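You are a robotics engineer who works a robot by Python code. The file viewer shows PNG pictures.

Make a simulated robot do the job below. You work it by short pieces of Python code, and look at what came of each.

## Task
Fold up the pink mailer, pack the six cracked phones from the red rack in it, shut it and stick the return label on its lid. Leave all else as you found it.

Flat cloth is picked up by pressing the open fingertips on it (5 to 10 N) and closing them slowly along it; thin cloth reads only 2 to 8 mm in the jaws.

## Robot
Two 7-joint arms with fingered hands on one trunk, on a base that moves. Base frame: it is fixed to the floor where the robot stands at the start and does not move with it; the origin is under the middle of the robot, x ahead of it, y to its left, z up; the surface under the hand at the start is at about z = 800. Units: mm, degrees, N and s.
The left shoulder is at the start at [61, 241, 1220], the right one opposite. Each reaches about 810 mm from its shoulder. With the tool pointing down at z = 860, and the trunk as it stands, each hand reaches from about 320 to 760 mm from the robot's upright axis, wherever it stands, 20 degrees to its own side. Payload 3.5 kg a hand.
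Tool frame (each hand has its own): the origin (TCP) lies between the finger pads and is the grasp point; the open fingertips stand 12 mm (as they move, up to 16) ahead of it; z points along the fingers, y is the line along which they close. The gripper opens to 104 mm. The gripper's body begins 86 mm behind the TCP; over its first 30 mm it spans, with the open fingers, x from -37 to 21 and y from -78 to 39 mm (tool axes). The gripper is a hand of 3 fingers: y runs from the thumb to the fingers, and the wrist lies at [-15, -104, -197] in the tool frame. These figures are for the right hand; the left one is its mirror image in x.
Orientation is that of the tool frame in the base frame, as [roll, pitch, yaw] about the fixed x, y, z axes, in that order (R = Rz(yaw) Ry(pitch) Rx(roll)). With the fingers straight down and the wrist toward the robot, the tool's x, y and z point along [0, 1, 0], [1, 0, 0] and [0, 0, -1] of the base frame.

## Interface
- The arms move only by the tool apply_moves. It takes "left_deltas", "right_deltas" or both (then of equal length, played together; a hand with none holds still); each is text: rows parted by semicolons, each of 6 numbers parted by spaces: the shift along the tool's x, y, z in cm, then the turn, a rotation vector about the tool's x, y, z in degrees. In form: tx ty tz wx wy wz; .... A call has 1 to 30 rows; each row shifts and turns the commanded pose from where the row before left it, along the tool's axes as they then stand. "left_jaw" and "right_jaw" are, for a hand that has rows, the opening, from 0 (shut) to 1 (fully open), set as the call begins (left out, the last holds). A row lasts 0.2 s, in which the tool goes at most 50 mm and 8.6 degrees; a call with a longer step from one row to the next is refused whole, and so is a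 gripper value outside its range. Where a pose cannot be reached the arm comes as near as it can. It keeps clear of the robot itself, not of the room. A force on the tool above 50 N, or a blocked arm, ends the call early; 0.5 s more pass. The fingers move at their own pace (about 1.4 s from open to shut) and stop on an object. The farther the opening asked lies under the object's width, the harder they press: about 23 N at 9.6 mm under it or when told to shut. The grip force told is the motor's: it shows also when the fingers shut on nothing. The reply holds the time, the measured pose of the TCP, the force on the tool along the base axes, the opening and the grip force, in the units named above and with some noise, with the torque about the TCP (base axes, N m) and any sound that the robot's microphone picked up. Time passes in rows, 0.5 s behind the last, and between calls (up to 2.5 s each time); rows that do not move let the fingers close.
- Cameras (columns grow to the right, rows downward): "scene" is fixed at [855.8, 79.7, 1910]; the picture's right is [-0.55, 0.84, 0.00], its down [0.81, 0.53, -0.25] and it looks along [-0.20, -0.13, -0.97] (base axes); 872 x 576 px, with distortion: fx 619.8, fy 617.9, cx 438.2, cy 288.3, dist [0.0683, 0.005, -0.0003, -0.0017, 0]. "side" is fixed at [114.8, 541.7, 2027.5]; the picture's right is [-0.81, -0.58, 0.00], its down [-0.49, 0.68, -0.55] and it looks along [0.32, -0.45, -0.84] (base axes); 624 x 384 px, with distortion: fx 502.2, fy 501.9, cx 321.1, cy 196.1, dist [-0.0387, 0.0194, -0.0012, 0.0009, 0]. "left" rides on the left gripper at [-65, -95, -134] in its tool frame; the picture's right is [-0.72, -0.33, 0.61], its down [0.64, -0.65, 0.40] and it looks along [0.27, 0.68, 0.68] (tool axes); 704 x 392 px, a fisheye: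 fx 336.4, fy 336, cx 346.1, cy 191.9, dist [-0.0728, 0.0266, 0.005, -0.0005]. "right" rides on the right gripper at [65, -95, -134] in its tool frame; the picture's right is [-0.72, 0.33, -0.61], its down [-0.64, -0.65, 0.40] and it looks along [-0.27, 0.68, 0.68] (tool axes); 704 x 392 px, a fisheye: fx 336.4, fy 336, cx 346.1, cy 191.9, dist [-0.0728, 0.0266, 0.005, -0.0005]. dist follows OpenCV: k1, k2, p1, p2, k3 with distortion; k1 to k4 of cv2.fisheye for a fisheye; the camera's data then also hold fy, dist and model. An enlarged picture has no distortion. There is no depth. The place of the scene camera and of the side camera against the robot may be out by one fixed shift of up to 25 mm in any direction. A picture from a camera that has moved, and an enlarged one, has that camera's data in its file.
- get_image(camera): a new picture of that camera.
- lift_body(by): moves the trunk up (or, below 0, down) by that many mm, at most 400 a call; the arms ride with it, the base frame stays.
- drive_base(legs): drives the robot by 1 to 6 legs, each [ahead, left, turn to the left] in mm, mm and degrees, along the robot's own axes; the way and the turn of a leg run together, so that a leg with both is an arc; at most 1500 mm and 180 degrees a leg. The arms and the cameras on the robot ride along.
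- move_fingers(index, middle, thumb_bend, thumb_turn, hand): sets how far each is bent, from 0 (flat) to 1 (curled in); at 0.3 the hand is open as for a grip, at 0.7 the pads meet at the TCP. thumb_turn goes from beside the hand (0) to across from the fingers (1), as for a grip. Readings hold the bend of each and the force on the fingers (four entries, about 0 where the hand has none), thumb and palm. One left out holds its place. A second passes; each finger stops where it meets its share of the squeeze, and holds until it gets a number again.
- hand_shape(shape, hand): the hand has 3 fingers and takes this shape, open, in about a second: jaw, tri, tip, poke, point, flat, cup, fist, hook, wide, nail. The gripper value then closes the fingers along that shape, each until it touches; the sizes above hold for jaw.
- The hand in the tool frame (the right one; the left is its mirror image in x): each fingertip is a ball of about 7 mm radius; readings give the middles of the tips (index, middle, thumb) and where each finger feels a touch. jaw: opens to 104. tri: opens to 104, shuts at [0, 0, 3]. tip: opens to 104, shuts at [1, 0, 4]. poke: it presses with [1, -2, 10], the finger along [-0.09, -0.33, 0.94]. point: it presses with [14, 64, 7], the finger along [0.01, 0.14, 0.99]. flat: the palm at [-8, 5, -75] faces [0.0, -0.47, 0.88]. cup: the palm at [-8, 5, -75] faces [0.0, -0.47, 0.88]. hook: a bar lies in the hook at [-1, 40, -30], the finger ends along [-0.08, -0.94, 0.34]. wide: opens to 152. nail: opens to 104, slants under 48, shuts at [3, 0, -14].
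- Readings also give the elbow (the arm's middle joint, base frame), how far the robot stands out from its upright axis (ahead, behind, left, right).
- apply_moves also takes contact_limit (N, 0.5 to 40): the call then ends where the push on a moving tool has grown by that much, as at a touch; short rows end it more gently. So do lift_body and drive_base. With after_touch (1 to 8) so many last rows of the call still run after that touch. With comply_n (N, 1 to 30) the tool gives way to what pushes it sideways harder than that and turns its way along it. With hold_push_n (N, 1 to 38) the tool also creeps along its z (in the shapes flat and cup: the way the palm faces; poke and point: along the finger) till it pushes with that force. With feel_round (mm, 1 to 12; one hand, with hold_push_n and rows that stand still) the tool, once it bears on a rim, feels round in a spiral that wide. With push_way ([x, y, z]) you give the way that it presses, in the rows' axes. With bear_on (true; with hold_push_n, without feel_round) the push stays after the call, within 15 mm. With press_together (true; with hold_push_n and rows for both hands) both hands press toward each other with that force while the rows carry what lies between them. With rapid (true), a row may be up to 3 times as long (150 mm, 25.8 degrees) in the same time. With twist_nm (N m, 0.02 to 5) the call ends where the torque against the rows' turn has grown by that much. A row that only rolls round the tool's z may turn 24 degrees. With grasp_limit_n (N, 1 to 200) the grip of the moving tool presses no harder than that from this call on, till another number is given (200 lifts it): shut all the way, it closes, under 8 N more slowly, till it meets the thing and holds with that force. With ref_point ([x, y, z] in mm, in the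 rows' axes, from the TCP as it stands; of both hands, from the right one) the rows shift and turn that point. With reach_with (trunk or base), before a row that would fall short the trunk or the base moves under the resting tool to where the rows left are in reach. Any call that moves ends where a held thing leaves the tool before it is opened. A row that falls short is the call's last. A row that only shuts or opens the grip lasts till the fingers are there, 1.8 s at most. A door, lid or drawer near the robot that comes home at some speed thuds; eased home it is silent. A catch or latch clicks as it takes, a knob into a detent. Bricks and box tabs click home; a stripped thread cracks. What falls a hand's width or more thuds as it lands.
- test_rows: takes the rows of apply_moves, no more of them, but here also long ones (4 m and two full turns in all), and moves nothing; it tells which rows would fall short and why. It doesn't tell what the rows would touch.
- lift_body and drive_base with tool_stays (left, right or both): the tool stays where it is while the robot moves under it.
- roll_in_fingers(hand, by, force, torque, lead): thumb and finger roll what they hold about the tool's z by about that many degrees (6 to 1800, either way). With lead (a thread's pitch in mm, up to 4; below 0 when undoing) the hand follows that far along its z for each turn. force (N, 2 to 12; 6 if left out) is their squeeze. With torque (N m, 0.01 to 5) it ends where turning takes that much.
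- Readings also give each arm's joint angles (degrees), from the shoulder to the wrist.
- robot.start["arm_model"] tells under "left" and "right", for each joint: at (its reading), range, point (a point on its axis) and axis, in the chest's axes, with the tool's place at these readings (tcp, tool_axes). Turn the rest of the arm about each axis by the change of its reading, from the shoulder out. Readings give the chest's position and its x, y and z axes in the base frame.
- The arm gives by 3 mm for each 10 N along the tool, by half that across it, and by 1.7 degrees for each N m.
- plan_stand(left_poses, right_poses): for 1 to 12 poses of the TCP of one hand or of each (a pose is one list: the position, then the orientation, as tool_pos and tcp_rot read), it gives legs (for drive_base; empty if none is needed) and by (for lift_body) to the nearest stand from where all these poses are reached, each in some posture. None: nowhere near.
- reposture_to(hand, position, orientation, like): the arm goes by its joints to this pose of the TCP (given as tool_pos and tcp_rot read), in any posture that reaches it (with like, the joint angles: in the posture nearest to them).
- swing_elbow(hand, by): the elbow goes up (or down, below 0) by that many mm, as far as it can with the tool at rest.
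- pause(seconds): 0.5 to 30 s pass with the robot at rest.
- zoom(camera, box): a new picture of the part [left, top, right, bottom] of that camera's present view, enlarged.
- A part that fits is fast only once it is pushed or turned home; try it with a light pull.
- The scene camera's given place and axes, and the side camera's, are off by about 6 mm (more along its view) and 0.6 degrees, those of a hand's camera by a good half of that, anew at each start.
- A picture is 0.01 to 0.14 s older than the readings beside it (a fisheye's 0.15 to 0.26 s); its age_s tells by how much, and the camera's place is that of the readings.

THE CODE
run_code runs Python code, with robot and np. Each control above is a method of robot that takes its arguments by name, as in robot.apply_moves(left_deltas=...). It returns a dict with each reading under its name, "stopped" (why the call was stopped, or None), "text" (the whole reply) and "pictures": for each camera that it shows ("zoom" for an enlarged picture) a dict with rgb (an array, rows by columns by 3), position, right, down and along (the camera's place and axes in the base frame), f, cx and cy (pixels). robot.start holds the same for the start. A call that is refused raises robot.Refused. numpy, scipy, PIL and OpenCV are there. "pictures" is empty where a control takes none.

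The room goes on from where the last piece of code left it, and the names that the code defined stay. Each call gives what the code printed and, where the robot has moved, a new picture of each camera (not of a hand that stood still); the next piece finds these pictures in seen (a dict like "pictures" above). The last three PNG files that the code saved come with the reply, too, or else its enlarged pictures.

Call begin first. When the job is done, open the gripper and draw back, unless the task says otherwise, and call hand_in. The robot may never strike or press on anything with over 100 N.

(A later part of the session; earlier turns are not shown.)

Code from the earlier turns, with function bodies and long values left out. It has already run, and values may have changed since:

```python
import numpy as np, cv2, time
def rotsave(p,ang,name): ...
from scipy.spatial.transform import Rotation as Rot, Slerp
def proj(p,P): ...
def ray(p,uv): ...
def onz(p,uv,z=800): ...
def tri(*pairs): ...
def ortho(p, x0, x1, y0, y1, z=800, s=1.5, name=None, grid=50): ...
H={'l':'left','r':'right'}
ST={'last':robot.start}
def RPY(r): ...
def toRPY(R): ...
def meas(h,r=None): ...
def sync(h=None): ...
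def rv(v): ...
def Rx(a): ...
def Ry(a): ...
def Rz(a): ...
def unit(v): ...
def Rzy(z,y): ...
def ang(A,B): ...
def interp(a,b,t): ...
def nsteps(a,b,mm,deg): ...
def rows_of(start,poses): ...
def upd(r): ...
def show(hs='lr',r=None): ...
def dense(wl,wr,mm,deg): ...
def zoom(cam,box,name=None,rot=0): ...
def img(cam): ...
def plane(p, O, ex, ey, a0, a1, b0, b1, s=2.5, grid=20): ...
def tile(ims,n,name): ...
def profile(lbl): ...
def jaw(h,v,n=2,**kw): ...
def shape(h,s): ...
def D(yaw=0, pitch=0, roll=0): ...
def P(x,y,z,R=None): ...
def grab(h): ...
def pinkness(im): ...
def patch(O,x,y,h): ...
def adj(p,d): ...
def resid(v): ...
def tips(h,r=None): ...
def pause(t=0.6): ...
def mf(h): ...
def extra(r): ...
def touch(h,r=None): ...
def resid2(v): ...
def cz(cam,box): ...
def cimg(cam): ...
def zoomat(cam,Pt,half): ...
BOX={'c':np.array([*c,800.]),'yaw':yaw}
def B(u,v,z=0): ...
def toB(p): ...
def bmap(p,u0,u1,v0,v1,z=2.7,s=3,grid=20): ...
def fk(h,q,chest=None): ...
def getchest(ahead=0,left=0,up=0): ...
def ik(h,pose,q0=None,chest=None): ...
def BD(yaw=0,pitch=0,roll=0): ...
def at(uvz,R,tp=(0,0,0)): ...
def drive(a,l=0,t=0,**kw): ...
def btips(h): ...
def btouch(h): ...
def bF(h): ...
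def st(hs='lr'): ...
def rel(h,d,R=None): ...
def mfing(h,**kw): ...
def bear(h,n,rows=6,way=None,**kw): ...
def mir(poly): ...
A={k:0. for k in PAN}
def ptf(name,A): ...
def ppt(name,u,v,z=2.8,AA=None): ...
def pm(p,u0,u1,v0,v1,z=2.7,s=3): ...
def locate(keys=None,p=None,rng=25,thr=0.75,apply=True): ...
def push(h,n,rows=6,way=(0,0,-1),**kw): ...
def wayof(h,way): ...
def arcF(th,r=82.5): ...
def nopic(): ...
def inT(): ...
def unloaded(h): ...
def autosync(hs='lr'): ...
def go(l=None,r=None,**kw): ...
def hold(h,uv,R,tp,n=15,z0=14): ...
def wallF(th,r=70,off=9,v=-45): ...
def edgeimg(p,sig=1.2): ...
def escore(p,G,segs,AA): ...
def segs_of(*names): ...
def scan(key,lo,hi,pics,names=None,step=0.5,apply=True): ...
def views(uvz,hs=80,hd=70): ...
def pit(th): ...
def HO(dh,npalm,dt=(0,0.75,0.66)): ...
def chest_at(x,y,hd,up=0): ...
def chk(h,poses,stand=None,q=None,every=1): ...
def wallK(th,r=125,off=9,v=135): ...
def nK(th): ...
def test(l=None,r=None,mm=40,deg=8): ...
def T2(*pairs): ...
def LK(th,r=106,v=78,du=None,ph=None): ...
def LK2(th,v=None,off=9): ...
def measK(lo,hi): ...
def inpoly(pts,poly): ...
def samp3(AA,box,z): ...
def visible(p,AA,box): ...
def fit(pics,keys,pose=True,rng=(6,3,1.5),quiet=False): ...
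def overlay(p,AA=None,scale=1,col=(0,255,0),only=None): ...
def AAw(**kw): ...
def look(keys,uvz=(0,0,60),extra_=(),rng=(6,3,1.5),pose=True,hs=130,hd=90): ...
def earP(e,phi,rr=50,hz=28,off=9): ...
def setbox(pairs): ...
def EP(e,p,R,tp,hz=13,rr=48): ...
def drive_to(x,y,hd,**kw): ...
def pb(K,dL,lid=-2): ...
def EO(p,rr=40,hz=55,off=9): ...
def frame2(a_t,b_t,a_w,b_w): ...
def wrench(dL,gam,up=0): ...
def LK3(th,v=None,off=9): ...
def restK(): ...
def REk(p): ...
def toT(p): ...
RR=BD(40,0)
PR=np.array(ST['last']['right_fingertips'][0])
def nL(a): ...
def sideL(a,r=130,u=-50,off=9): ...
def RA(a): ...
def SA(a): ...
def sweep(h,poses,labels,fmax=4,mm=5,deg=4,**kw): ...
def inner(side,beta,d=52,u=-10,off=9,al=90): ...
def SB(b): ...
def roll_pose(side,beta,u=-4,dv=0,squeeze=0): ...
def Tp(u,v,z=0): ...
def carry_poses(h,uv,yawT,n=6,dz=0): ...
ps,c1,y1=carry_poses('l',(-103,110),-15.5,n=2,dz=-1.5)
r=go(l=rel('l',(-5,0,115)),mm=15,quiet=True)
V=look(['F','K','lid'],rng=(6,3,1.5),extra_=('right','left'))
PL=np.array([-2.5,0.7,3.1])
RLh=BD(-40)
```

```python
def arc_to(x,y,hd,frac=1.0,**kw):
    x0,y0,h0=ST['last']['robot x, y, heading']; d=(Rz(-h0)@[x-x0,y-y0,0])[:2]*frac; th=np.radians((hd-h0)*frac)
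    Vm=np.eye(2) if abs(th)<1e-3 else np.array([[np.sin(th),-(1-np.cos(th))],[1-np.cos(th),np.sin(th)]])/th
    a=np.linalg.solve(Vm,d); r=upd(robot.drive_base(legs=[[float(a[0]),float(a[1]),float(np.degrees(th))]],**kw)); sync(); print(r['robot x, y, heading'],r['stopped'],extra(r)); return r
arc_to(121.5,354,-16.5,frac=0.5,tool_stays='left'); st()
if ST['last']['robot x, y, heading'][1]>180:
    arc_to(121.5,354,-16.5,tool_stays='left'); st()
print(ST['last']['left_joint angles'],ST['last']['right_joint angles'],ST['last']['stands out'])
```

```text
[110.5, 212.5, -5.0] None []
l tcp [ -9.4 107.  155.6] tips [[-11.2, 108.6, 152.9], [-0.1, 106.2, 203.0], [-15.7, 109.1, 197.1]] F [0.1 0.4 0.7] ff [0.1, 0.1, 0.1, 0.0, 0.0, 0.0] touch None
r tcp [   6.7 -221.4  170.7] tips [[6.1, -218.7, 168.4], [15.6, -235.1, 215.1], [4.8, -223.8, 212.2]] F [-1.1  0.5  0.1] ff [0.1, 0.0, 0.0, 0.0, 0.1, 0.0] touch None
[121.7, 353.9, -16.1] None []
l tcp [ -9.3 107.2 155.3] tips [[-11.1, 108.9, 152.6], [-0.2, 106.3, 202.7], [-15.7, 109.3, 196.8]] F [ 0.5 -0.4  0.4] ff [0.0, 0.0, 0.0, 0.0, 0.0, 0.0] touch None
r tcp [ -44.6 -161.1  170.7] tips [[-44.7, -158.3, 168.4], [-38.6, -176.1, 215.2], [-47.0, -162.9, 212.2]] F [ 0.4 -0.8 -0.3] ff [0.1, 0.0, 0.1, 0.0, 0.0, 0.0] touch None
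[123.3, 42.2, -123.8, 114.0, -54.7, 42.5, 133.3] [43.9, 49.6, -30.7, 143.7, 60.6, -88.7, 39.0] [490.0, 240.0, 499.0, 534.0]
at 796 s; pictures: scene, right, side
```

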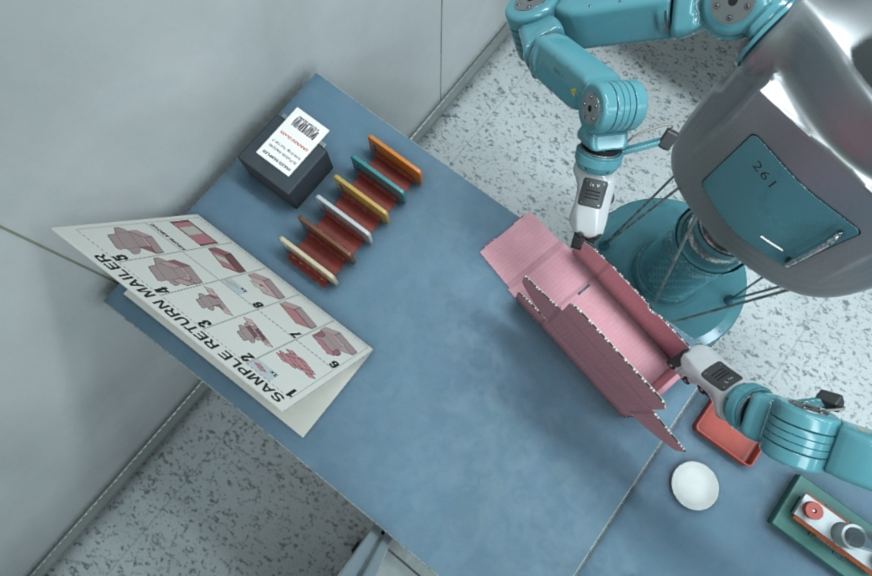

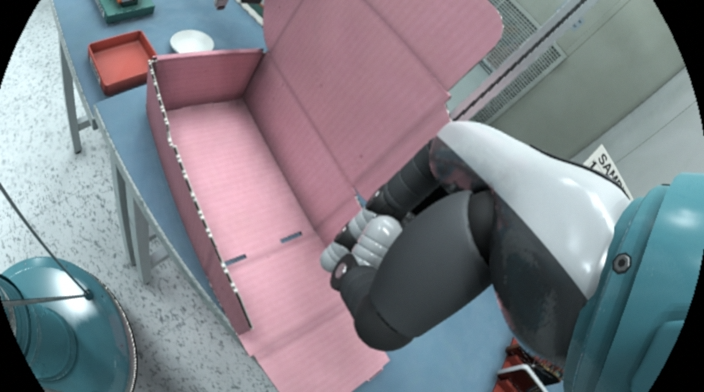

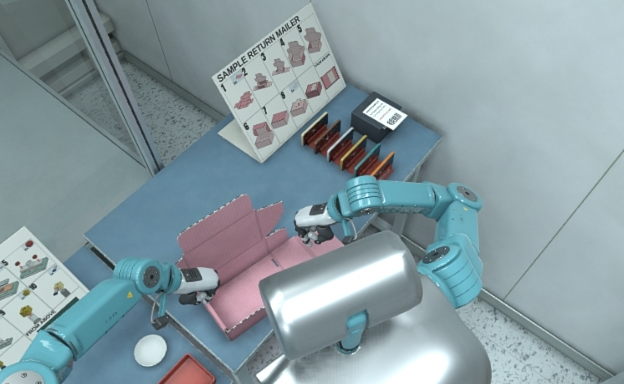

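```python
for yw in (-40,-60):
    RLh=BD(yw); ps=[at((-10,40,140),RLh,PL),at((-10,40,12),RLh,PL)]
    print(yw,test(l=ps)); chk('l',ps)
print(RR)
for e in ('eFR','eKR'):
    print(e,[np.round(earP(e,p,48,20)).tolist() for p in (0,30,60,90,120,133)])
print(robot.start['arm_model']['right'] if 0 else [ (j['range']) for j in robot.start['arm_model']['right']['joints']] if 'joints' in robot.start['arm_model']['right'] else robot.start['arm_model']['right'])
```

```text
['left hand would fall short: row 1, 2 (row 1: joint 6, 7 at its end (1 is at the shoulder); short by 9.0 mm and 8.0 degrees; another posture of the arm reaches the last pose; with reach_with the robot looks for a place from which the rows are in reach)']
-40 False
l [ -9  42 143] err 18 18 q [ 139   20 -147  117  -36    8  172] elbow [-112  314  542] wrist [ -4 147 346]
l [-9 42 15] err 0 0 q [ 116   13 -147  122   12  -39  118] elbow [-57 283 440] wrist [-79 121 212]
['every row is in reach']
-60 True
l [ -8  42 143] err 7 6 q [ 140   20 -147  120  -50    5  172] elbow [-114  314  546] wrist [-18 145 344]
l [-8 42 15] err 0 0 q [ 116   18 -147  117    6  -21  104] elbow [-62 306 437] wrist [-47 140 212]
[[-0.7  0.7  0. ]
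 [ 0.7  0.7  0. ]
 [ 0.   0.  -1. ]]
eFR [[-79.0, -153.0, 21.0], [-54.0, -151.0, 22.0], [-33.0, -137.0, 23.0], [-22.0, -114.0, 24.0], [-24.0, -89.0, 23.0], [-29.0, -79.0, 23.0]]
eKR [[79.0, -153.0, 21.0], [54.0, -151.0, 22.0], [33.0, -137.0, 23.0], [22.0, -114.0, 23.0], [24.0, -89.0, 23.0], [29.0, -79.0, 23.0]]
{'at': [38.22, 42.93, -2.74, 132.89, 47.36, -113.85, 32.29], 'range': [[-66.0, 170.0], [-23.0, 147.0], [-147.0, 147.0], [2.0, 144.0], [-164.0, 164.0], [-115.0, 115.0], [-172.0, 172.0]], 'point': [[20.0, -173.5, 0.0], [20.0, -240.5, 0.0], [61.0, -302.2, -52.1], [179.7, -444.9, -156.5], [230.1, -415.0, -83.5], [283.4, -322.4, 72.8], [321.3, -322.4, 33.0]], 'axis': [[0.0, -1.0, 0.0], [-0.7857, 0.0, -0.6186], [0.4529, -0.6811, -0.5753], [-0.3833, -0.7313, 0.5641], [0.2814, 0.4892, 0.8255], [0.3875, -0.8449, 0.3687], [0.6891, -0.0001, -0.7246]], 'slides': [False, False, False, False, False, False, False], 'tcp': [409.7, -307.3, -111.2], 'tool_axes': [[-0.0004, 1.0, -0.0006], [0.9935, 0.0005, 0.1143], [0.1143, -0.0005, -0.9935]]}
at 796 s; pictures: scene, side
```

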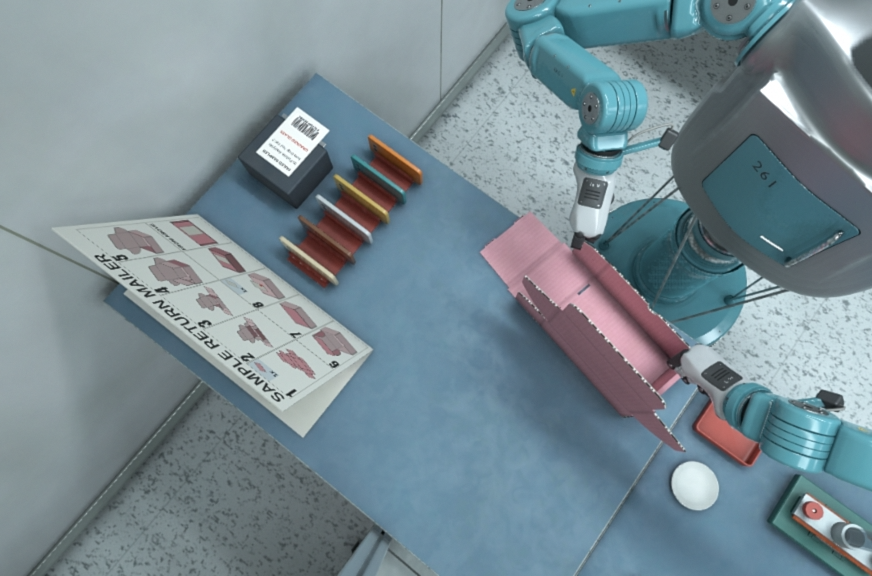

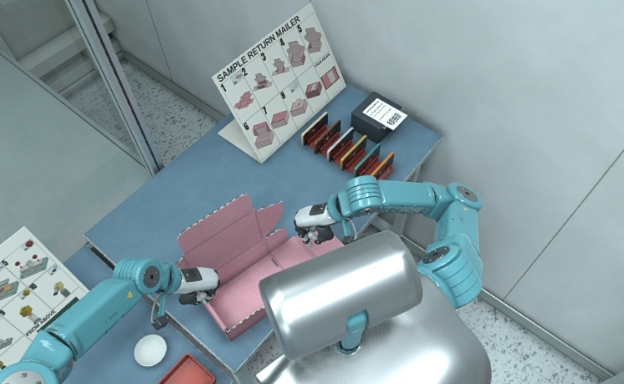

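```python
def repath(h,pose,like,q0=None,n=8):
    ch=getchest(); q0=np.array(ST['last'][H[h]+'_joint angles']) if q0 is None else q0
    q1,e,a=ik(h,pose,np.array(like,float),ch); print('target q',np.round(q1),e,a)
    for s in np.linspace(0,1,n+1):
        q=q0+(q1-q0)*s; o=fk(h,q,ch); print(round(s,2),'tcp',np.round(toB(o[0])).astype(int),'wrist',np.round(toB(o[2][5])).astype(int),'elbow',np.round(toB(o[2][3])).astype(int),'z',np.round(Rz(-BOX['yaw'])@o[1][:,2],2))
    return q1
p1=at((-20,270,190),BD(-90,10),PL); print(test(l=p1))
ch=getchest(); q0,e,a=ik('l',p1,None,ch); print(np.round(q0),e,a)
p2=at((-10,230,170),BD(-50,15),PL)
q1=repath('l',p2,[40,40,-50,120,30,-72,27],q0=q0)
```

```text
['every row is in reach']
True
[ 125.   77. -121.  107.  -41.   65.  105.] 0.004419554765328697 0.0029495458341395526
target q [ 44.  89. -43. 132.  93. -33. -12.] 0.025096676701425673 0.014185907138426724
0.0 tcp [-17 271 193] wrist [ -2 408 369] elbow [-259  515  401] z [-0.  -0.2 -1. ]
0.12 tcp [  4 211 234] wrist [-11 398 357] elbow [-262  517  388] z [ 0.2 -0.5 -0.9]
0.25 tcp [ 33 184 279] wrist [-21 390 348] elbow [-268  519  376] z [ 0.3 -0.6 -0.7]
0.38 tcp [ 65 185 308] wrist [-33 384 341] elbow [-275  521  367] z [ 0.5 -0.7 -0.6]
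0.5 tcp [ 91 203 312] wrist [-45 379 336] elbow [-284  523  361] z [ 0.6 -0.6 -0.5]
0.62 tcp [103 225 290] wrist [-58 374 334] elbow [-293  524  358] z [ 0.7 -0.4 -0.6]
0.75 tcp [ 91 239 250] wrist [-71 370 333] elbow [-302  526  357] z [ 0.6 -0.3 -0.8]
0.88 tcp [ 52 242 206] wrist [-83 365 334] elbow [-310  527  360] z [ 0.4 -0.2 -0.9]
1.0 tcp [ -9 233 173] wrist [-95 359 336] elbow [-316  528  364] z [ 0.2 -0.2 -1. ]
at 796 s; pictures: scene, side
```

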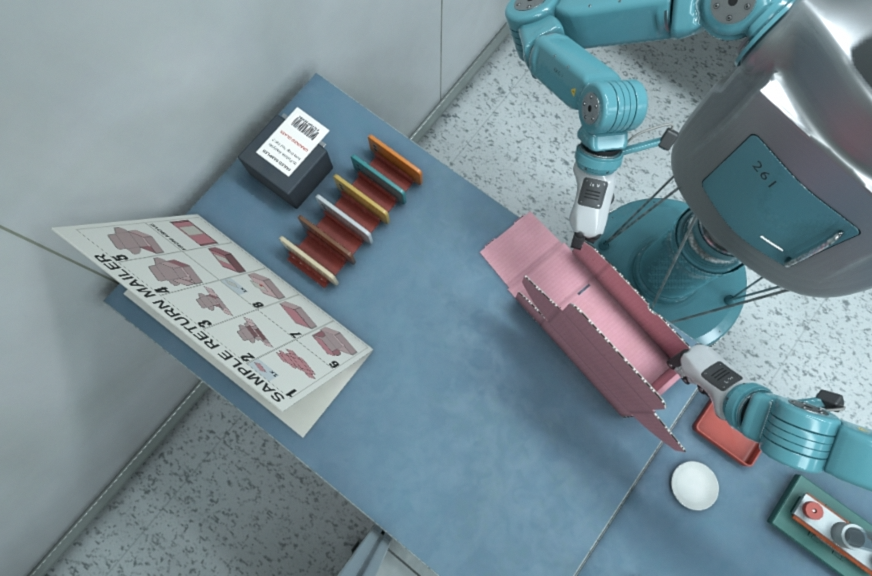

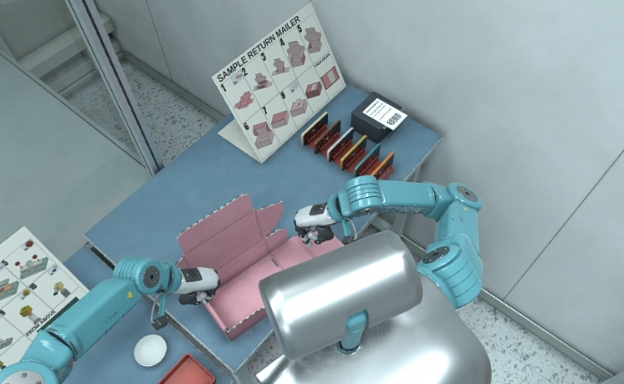

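```python
def repost(h,pose,like):
    rpy=Rot.from_matrix(pose[1]).as_euler('xyz',degrees=True)
    r=upd(robot.reposture_to(hand=H[h],position=[float(x) for x in pose[0]],orientation=[float(x) for x in rpy],like=[float(x) for x in like])); sync(h); print(r['stopped'],extra(r),r[H[h]+'_joint angles']); return r
p1=at((-25,330,190),BD(-90,10),PL); go(l=p1,quiet=True)
p2=at((-10,290,170),BD(-50,15),PL)
q1=repath('l',p2,[40,40,-50,120,30,-72,27],n=4)
repost('l',p2,q1)
RLh=BD(-40); ps=[at((-10,150,150),BD(-45,8),PL),at((-10,40,135),RLh,PL),at((-10,40,12),RLh,PL)]
print(test(l=ps)); chk('l',ps)
```

```text
target q [ 12.  42.  23. 125.  84. -88. -27.] 0.01487585366612529 0.0064383940993548135
0.0 tcp [-23 329 193] wrist [ -8 466 369] elbow [-281  522  389] z [ 0.  -0.2 -1. ]
0.25 tcp [108 172 345] wrist [ 18 372 390] elbow [-228  505  370] z [ 0.6 -0.6 -0.5]
0.5 tcp [187 185 411] wrist [ 10 320 391] elbow [-201  483  307] z [ 0.9 -0.4 -0.3]
0.75 tcp [164 250 295] wrist [-23 343 375] elbow [-227  461  224] z [ 0.7 -0.2 -0.7]
1.0 tcp [ -9 293 173] wrist [-95 419 336] elbow [-311  437  159] z [ 0.2 -0.2 -1. ]
None [] [8.6, 47.1, 22.1, 125.2, 86.4, -82.4, -26.6]
['every row is in reach']
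True
l [ -9 153 153] err 0 0 q [ 26  31  -9 138  54 -94   1] elbow [-243  379  133] wrist [-91 256 334]
l [ -9  42 138] err 0 0 q [  38   13  -34  132   30 -107   15] elbow [-179  280  128] wrist [-79 121 335]
l [-9 42 15] err 0 0 q [ 24  19 -39 122  21 -83   9] elbow [-251  310   99] wrist [-79 121 212]
at 803 s; pictures: scene, left, side
```

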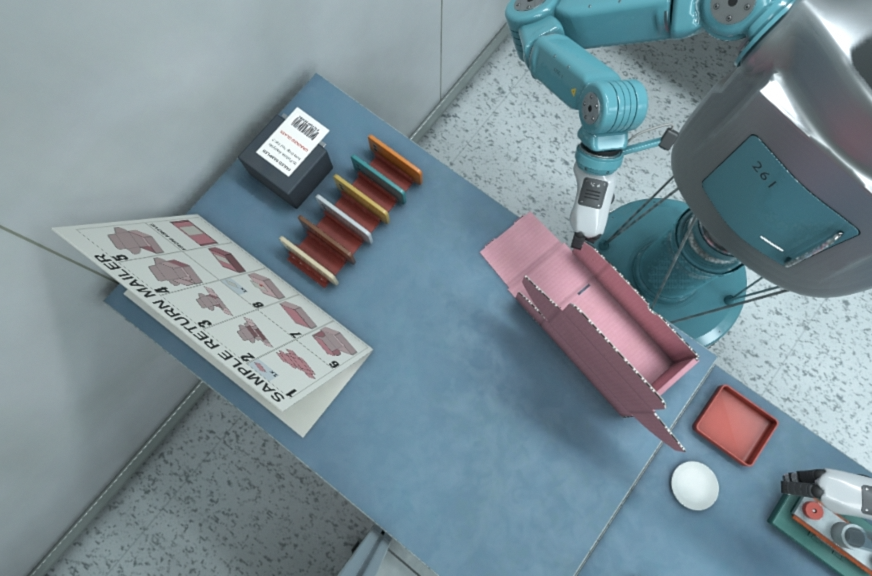

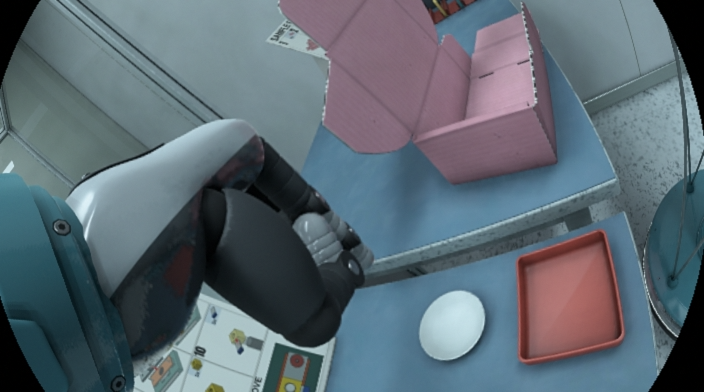

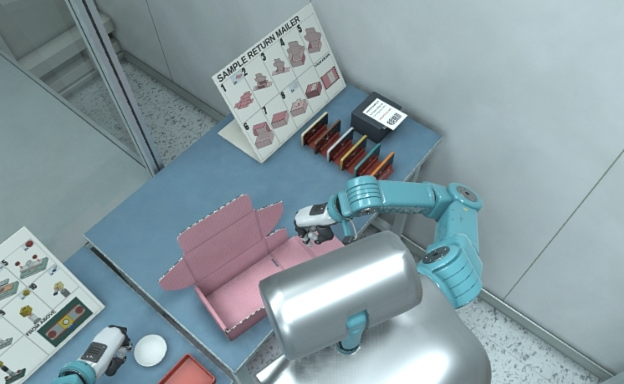

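```python
go(l=ps[:2],quiet=True)
r=upd(robot.swing_elbow(hand='left',by=70)); sync('l'); print(r['left_elbow'],r['left_joint angles'])
go(l=at((-10,40,40),RLh,PL),mm=15,quiet=True); print(bF('l'),ST['last']['left_finger forces'])
hold('l',(-10,40),RLh,PL,n=14)
go(r=at((-40,-230,150),BD(60,15),PR),quiet=True)
shape('r','point'); print(ST['last']['right_fingertips'],ST['last']['right_bend'])
PT=np.array(ST['last']['right_fingertips'][0])
st()
Rf=BD(80,30)
seq=[at((-95,-165,110),Rf,PT),at((-95,-155,38),Rf,PT)]+[EP('eFR',p,Rf,PT,hz=35,rr=46) for p in (0,45,90,133)]
print(test(r=seq)); chk('r',seq)
```

```text
[505.9, 639.6, 1014.0] [58.7, 32.0, -56.4, 131.8, 44.3, -89.7, 38.0]
[ 0.2 -1.1  0.7] [0.0, 0.0, 0.1, 0.1, 0.1, 0.1]
[] None
[[13.8, 65.4, -1.1], [-10.3, -8.7, -53.0], [19.2, 32.9, -27.5]] [0.27, 0.96, 1.0, 0.6]
l tcp [-7.9 42.6 13. ] tips [[-8.9, 41.4, 10.1], [-5.0, 52.4, 60.2], [-15.8, 40.9, 54.3]] F [-4.1  4.5 15. ] ff [15.7, 0.0, 0.0, 0.0, 0.0, 0.1] touch [array([-8.5, 36.8,  3.2]), None, None]
r tcp [ -40.8 -232.7  151.4] tips [[-21.4, -171.3, 169.5], [-43.0, -257.0, 200.3], [-45.2, -201.8, 186.5]] F [ 0.  -0.7  0.7] ff [0.1, 0.0, 0.1, 0.0, 0.0, 0.0] touch None
['every row is in reach']
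True
r [ -91 -223   76] err 0 0 q [-10  55   3 121 114 -61 -73] elbow [-374 -501  202] wrist [-109 -411  195]
r [ -91 -213    4] err 0 0 q [ -8  48  -5 111 110 -61 -83] elbow [-376 -474  169] wrist [-109 -401  123]
r [ -76 -209    2] err 0 0 q [ -3  46  -8 109 109 -62 -82] elbow [-362 -469  162] wrist [ -94 -398  121]
r [ -41 -202    4] err 0 0 q [  6  44 -12 103 107 -64 -80] elbow [-329 -457  151] wrist [ -59 -391  123]
r [ -21 -172    5] err 0 0 q [ 11  40 -17 102 102 -63 -76] elbow [-307 -441  140] wrist [ -39 -361  123]
r [ -27 -138    5] err 0 0 q [ 12  38 -20 105  97 -60 -71] elbow [-306 -430  131] wrist [ -45 -327  123]
at 815 s; pictures: scene, right, left, side
```

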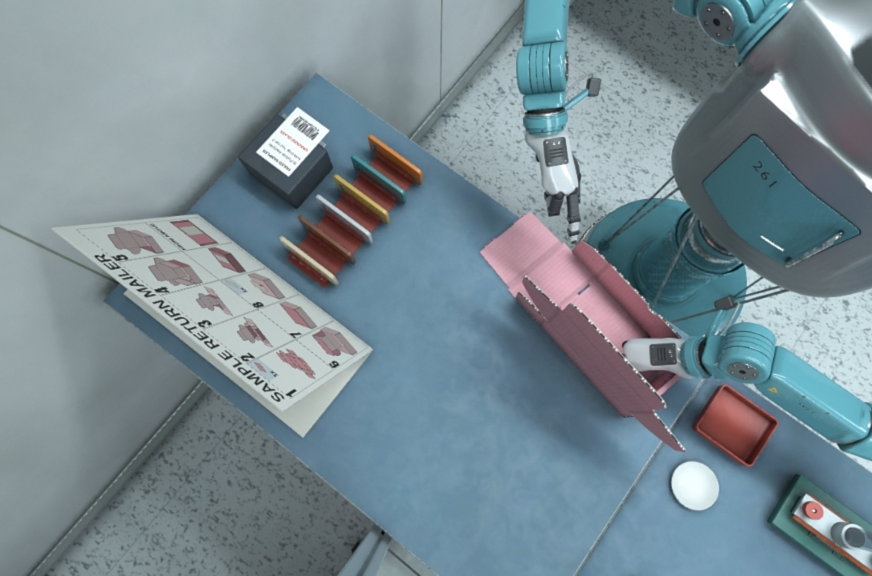

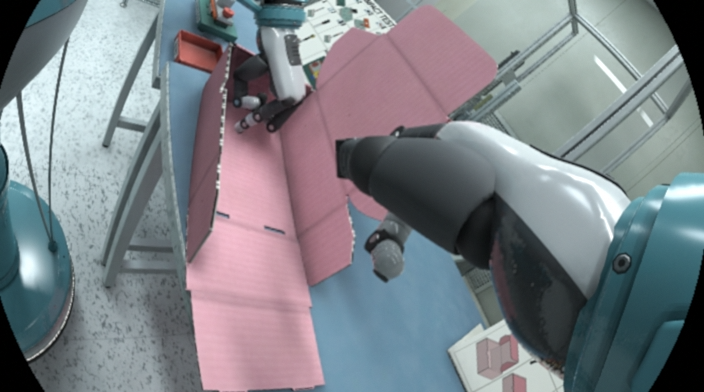

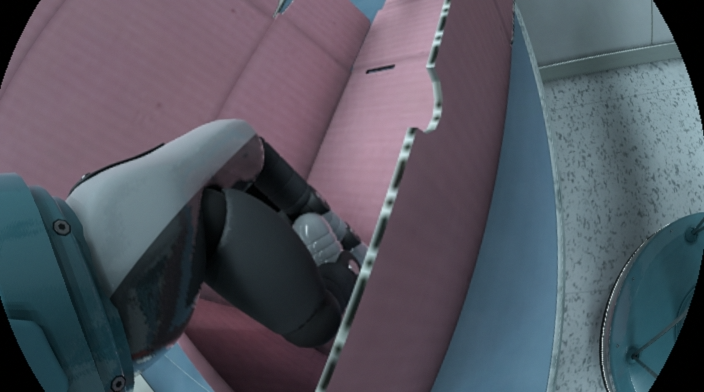

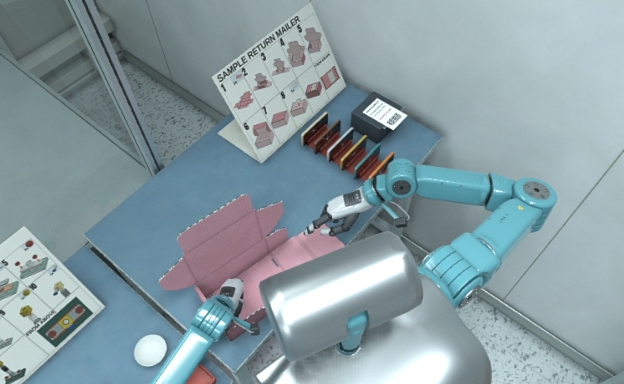

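```python
Rf=BD(80,24)
go(r=[at((-60,-200,150),BD(70,20),PT),at((-97,-160,115),Rf,PT)],quiet=True)
go(r=at((-95,-152,44),Rf,PT),mm=12,quiet=True); print(btips('r').tolist(),bF('r'))
ph=[0,15,30,45,60,75,90,105,120,133]
ok=sweep('r',[EP('eFR',p,Rf,PT,hz=42,rr=46) for p in ph],ph,fmax=5,mm=6)
print(btips('r').tolist(),bF('l'))
if ok:
    pause(0.5)
    go(r=[EP('eFR',p,Rf,PT,hz=42,rr=46) for p in (115,95,75,60)],mm=8,quiet=True)
    go(r=at((-20,-185,60),Rf,PT),mm=12,quiet=True)
    A['eFR']=88
    V=[zoomat('scene',B(0,-90,50),90),cimg('right'),cimg('left')]
    scan('eFR',60,110,V); fit(V,['eFR','F'],rng=(4,2))
    tile([overlay(V[0]).resize((872,576)),overlay(V[1],scale=1.2),overlay(V[2],scale=1.2)],2,'a.png')
```

```text
[[-96.1, -153.5, 41.9], [-87.8, -243.3, 65.4], [-105.6, -192.5, 52.5]] [0.4 0.3 0.3]
0 [0.4 0.5 0.4] [0.1, 0.0, 0.0, 0.0, 0.0, 0.0] None
15 [ 0.1 -0.3  0.6] [0.4, 0.0, 0.1, 0.0, 0.1, 0.0] [[-62.6, -154.8, 41.5], None, None]
30 [-2.6  0.7  1.4] [1.9, 0.0, 0.1, 0.0, 0.0, 0.0] [[-54.1, -144.2, 37.2], None, None]
45 [-1.1 -1.2  0. ] [1.5, 0.1, 0.0, 0.0, 0.1, 0.1] [[-40.0, -141.0, 38.0], None, None]
60 [-1.8 -0.7 -0.5] [1.8, 0.0, 0.0, 0.1, 0.0, 0.1] [[-33.5, -130.2, 40.5], None, None]
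75 [-0.6 -2.9  0.2] [2.3, 0.0, 0.1, 0.1, 0.0, 0.1] [[-24.1, -124.5, 39.6], None, None]
90 [ 1.7 -2.8  0.6] [2.8, 0.1, 0.1, 0.1, 0.0, 0.0] [[-30.6, -109.4, 39.9], None, None]
105 [ 1.1 -2.5  0.4] [2.0, 0.0, 0.0, 0.0, 0.0, 0.1] [[-30.8, -96.8, 40.9], None, None]
120 [ 0.4 -1.7  0.2] [1.7, 0.0, 0.1, 0.0, 0.0, 0.0] [[-30.1, -83.7, 41.5], None, None]
133 [ 1.6 -0.8  1. ] [1.9, 0.0, 0.0, 0.0, 0.0, 0.0] [[-35.5, -77.5, 40.9], None, None]
[[-33.5, -84.0, 43.0], [-24.6, -173.6, 67.3], [-42.5, -122.7, 54.6]] [ 1.  -1.  15.4]
eFR = 105.0 each [(105.0, 0.61), (84.5, 0.46), (105.0, 0.09)]
fit {'eFR': 96.5, 'F': 86.4} moved [ 1.5 10.9] 4.8
at 835 s; pictures: scene, right, left, side, a.png
```

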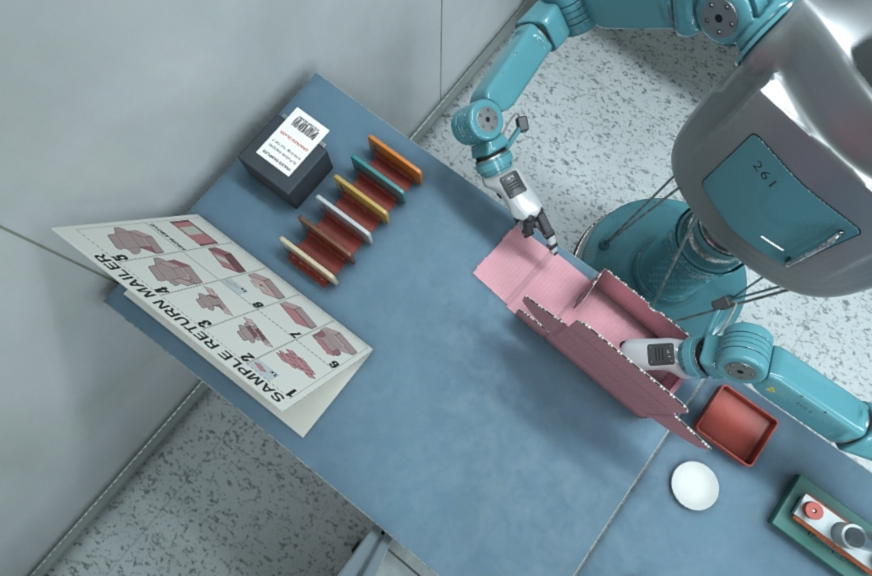

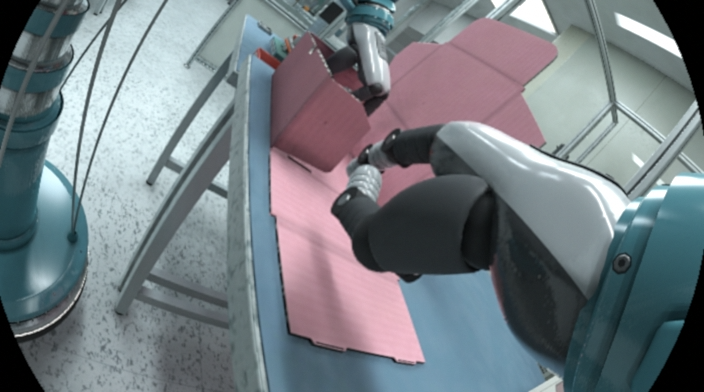

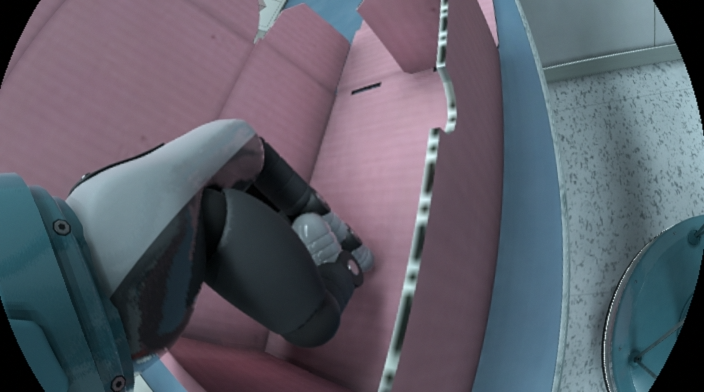

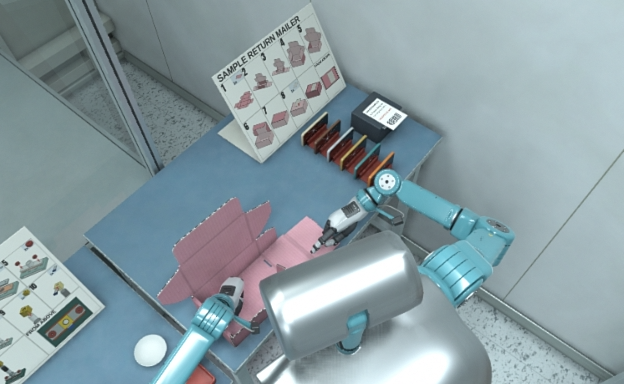

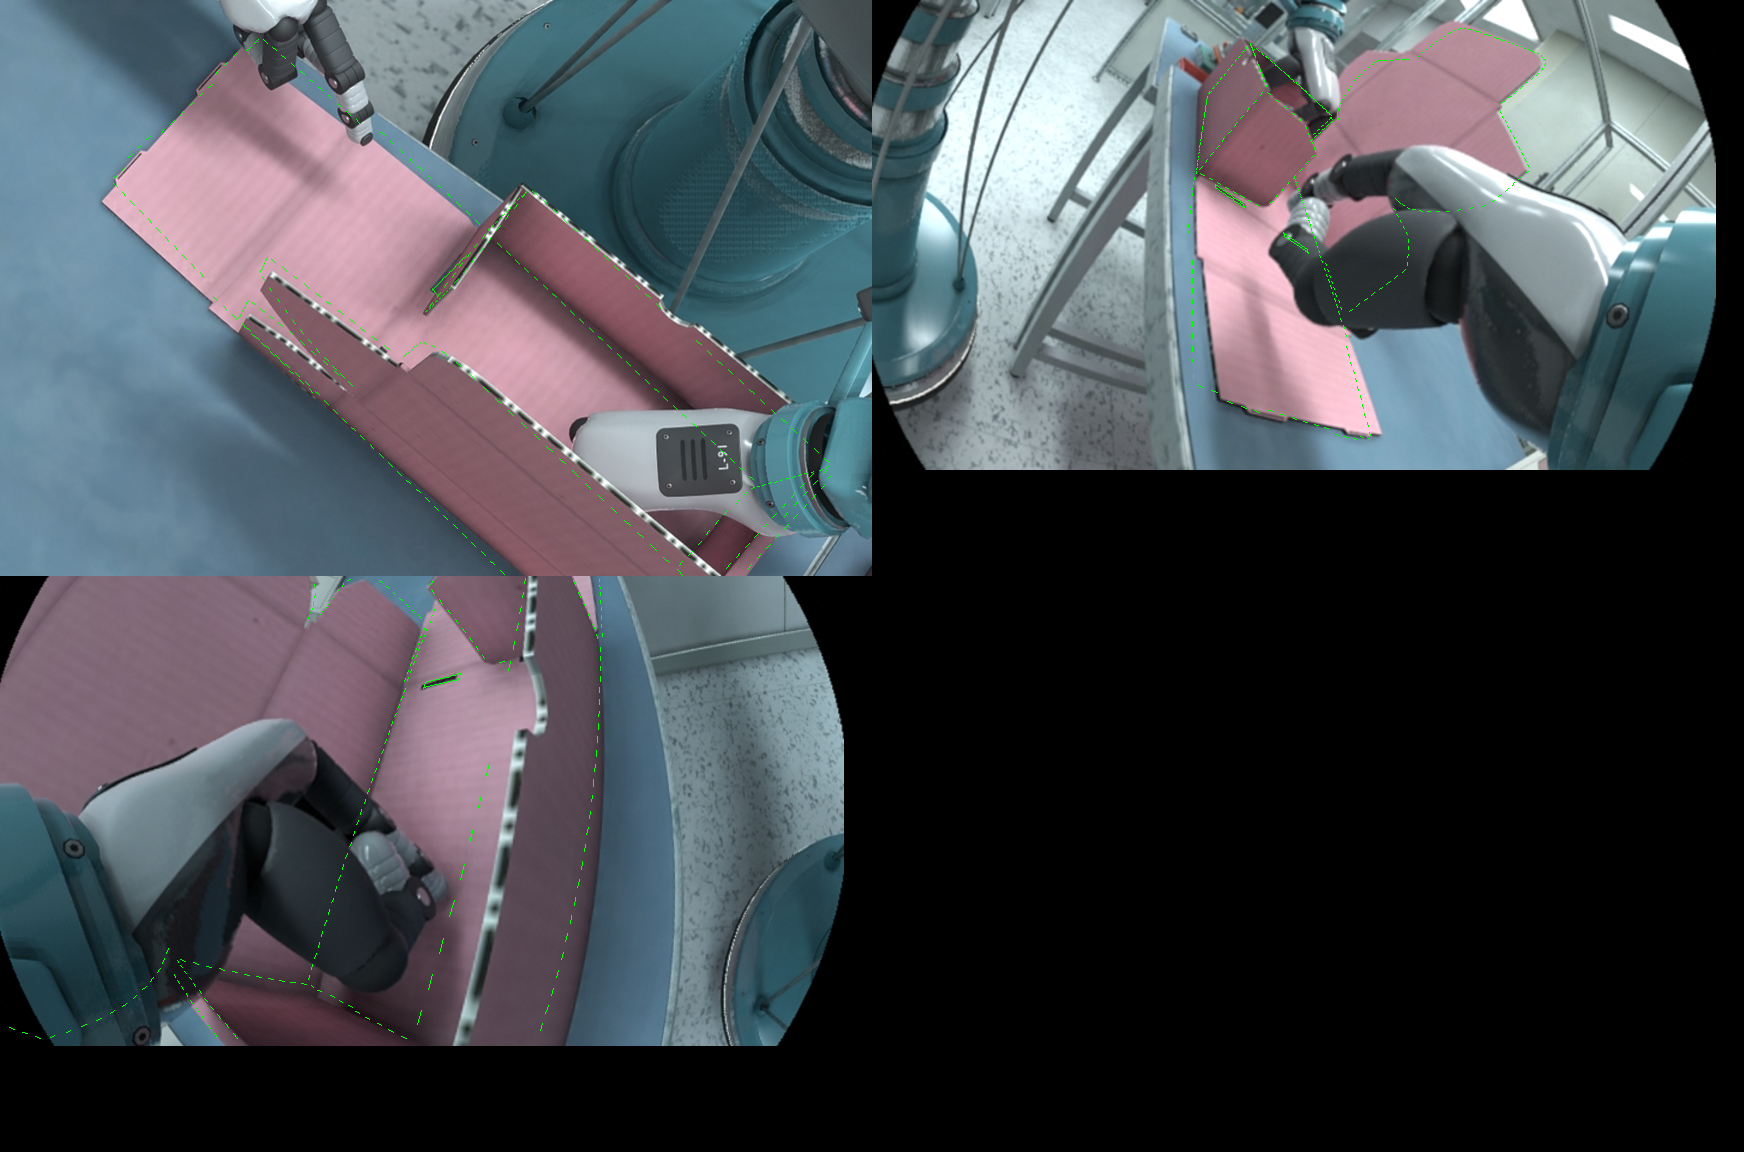

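```python
V=[zoomat('scene',B(0,-40,50),130),zoomat('side',B(0,0,60),90),cimg('right'),cimg('left')]
A['F']=87.4
fit(V,['eFR'],rng=(10,6,3,1.5)); fit(V,['eFR','F','K','lid','eKR'],rng=(3,1.5)); print(inT()); st()
tile([overlay(V[0]).resize((872,576)),overlay(V[1]).resize((872,576)),overlay(V[2],scale=1.2),overlay(V[3],scale=1.2)],2,'a.png')
```

```text
fit {'eFR': 97.9} moved [-5.8 -0.4] 3.85
fit {'eFR': 97.9, 'F': 86.7, 'K': 87.5, 'lid': -0.8, 'eKR': -0.6} moved [0. 0.] 0.0
(array([-99.4, 121.8,   0. ]), np.float64(-4.0))
l tcp [ 3.7 28.9 12.9] tips [[1.0, 28.7, 11.7], [7.6, 38.4, 60.1], [-3.0, 28.5, 53.6]] F [ 3.6 -2.7 12.9] ff [13.5, 0.0, 0.0, 0.0, 0.0, 0.1] touch [array([ 1.6, 23.8,  2.5]), None, None]
r tcp [ -52.1 -251.1   34.6] tips [[-47.2, -192.8, 61.4], [-52.2, -282.0, 84.3], [-62.3, -229.1, 71.3]] F [-0.3 -0.5  0.5] ff [0.0, 0.0, 0.0, 0.0, 0.1, 0.0] touch None
at 835 s; pictures: a.png
```

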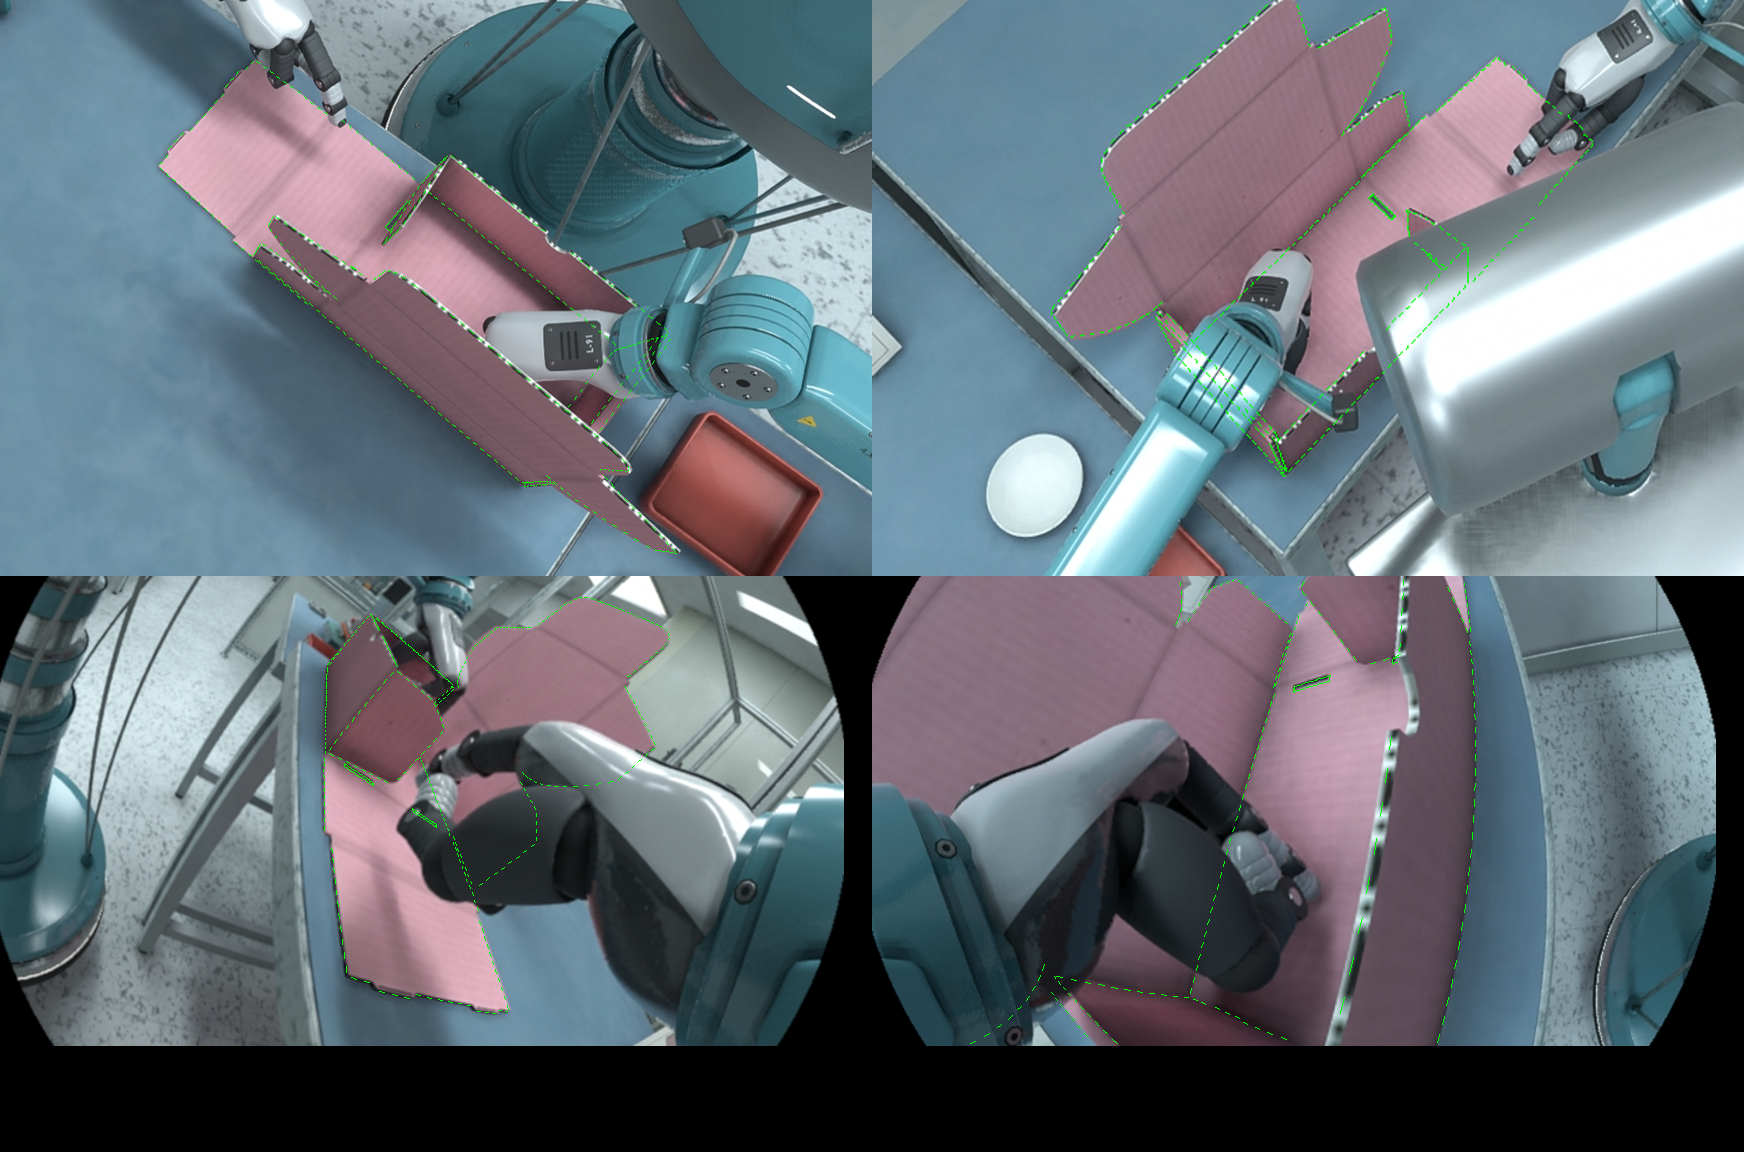

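```python
Rk=BD(90,20)
seq=[at((20,-205,60),Rk,PT),at((92,-200,48),Rk,PT),at((92,-152,44),Rk,PT)]
ph=[0,15,30,45,60,75,90]
allp=seq+[EP('eKR',p,Rk,PT,hz=42,rr=46) for p in ph]
if test(r=allp):
    chk('r',allp,every=3)
    go(r=seq,mm=15,quiet=True); print(btips('r').tolist(),bF('r'))
    ok=sweep('r',[EP('eKR',0,Rk,PT,hz=42,rr=46),[EP('eKR',p,Rk,PT,hz=42,rr=46) for p in (15,30,45)],[EP('eKR',p,Rk,PT,hz=42,rr=46) for p in (60,75,90)]],[0,45,90],fmax=5,mm=9)
    A['eKR']=85
    V=[zoomat('scene',B(0,-40,50),130),zoomat('side',B(0,0,60),90),cimg('right'),cimg('left')]
    fit(V,['eKR'],rng=(10,6,3,1.5)); print(inT()); st()
    tile([overlay(V[0]).resize((872,576)),overlay(V[1]).resize((872,576)),overlay(V[2],scale=1.2),overlay(V[3],scale=1.2)],2,'a.png')
```

```text
['every row is in reach']
r [  34 -266   37] err 0 0 q [ 47  36 -28  66 102 -93 -89] elbow [-229 -401  194] wrist [  49 -432  186]
r [  94 -212   20] err 0 0 q [ 58  23 -34  47  96 -91 -94] elbow [-167 -347  207] wrist [ 109 -378  169]
r [  59 -205   21] err 0 0 q [ 49  29 -32  64  98 -88 -87] elbow [-206 -369  183] wrist [  74 -371  171]
r [  39 -175   22] err 0 0 q [ 44  30 -32  75  97 -84 -80] elbow [-224 -370  170] wrist [  54 -341  172]
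[[90.3, -153.1, 43.1], [114.4, -237.4, 71.9], [87.7, -191.6, 55.8]] [ 0.2 -0.5 -0.1]
0 [-0.8 -0.6 -0.7] [0.0, 0.1, 0.0, 0.0, 0.1, 0.0] None
45 [ 1.6 -0.4 -1. ] [1.4, 0.1, 0.0, 0.0, 0.1, 0.0] [[41.2, -140.0, 37.9], None, None]
90 [-0.  -1.2 -0.7] [1.1, 0.1, 0.1, 0.1, 0.0, 0.0] [[21.3, -109.9, 39.9], None, None]
fit {'eKR': 79.6} moved [-7.   5.9] -1.25
(array([-106. ,  128.1,    0. ]), np.float64(-5.25))
l tcp [ 9.7 24.3  9.2] tips [[0.5, 28.8, 11.2], [13.6, 33.7, 56.4], [3.0, 23.1, 51.4]] F [ 2.2 -2.  14.5] ff [14.8, 0.1, 0.0, 0.0, 0.1, 0.0] touch [array([-2.5, 27. ,  2.6]), None, None]
r tcp [  51.2 -179.6   21.3] tips [[36.0, -120.8, 43.2], [62.0, -205.1, 72.9], [34.3, -159.9, 56.8]] F [-0.  -1.2 -0.7] ff [1.1, 0.1, 0.1, 0.1, 0.0, 0.0] touch [array([  30.8, -115.1,   39.9]), None, None]
at 844 s; pictures: scene, right, left, side, a.png
```

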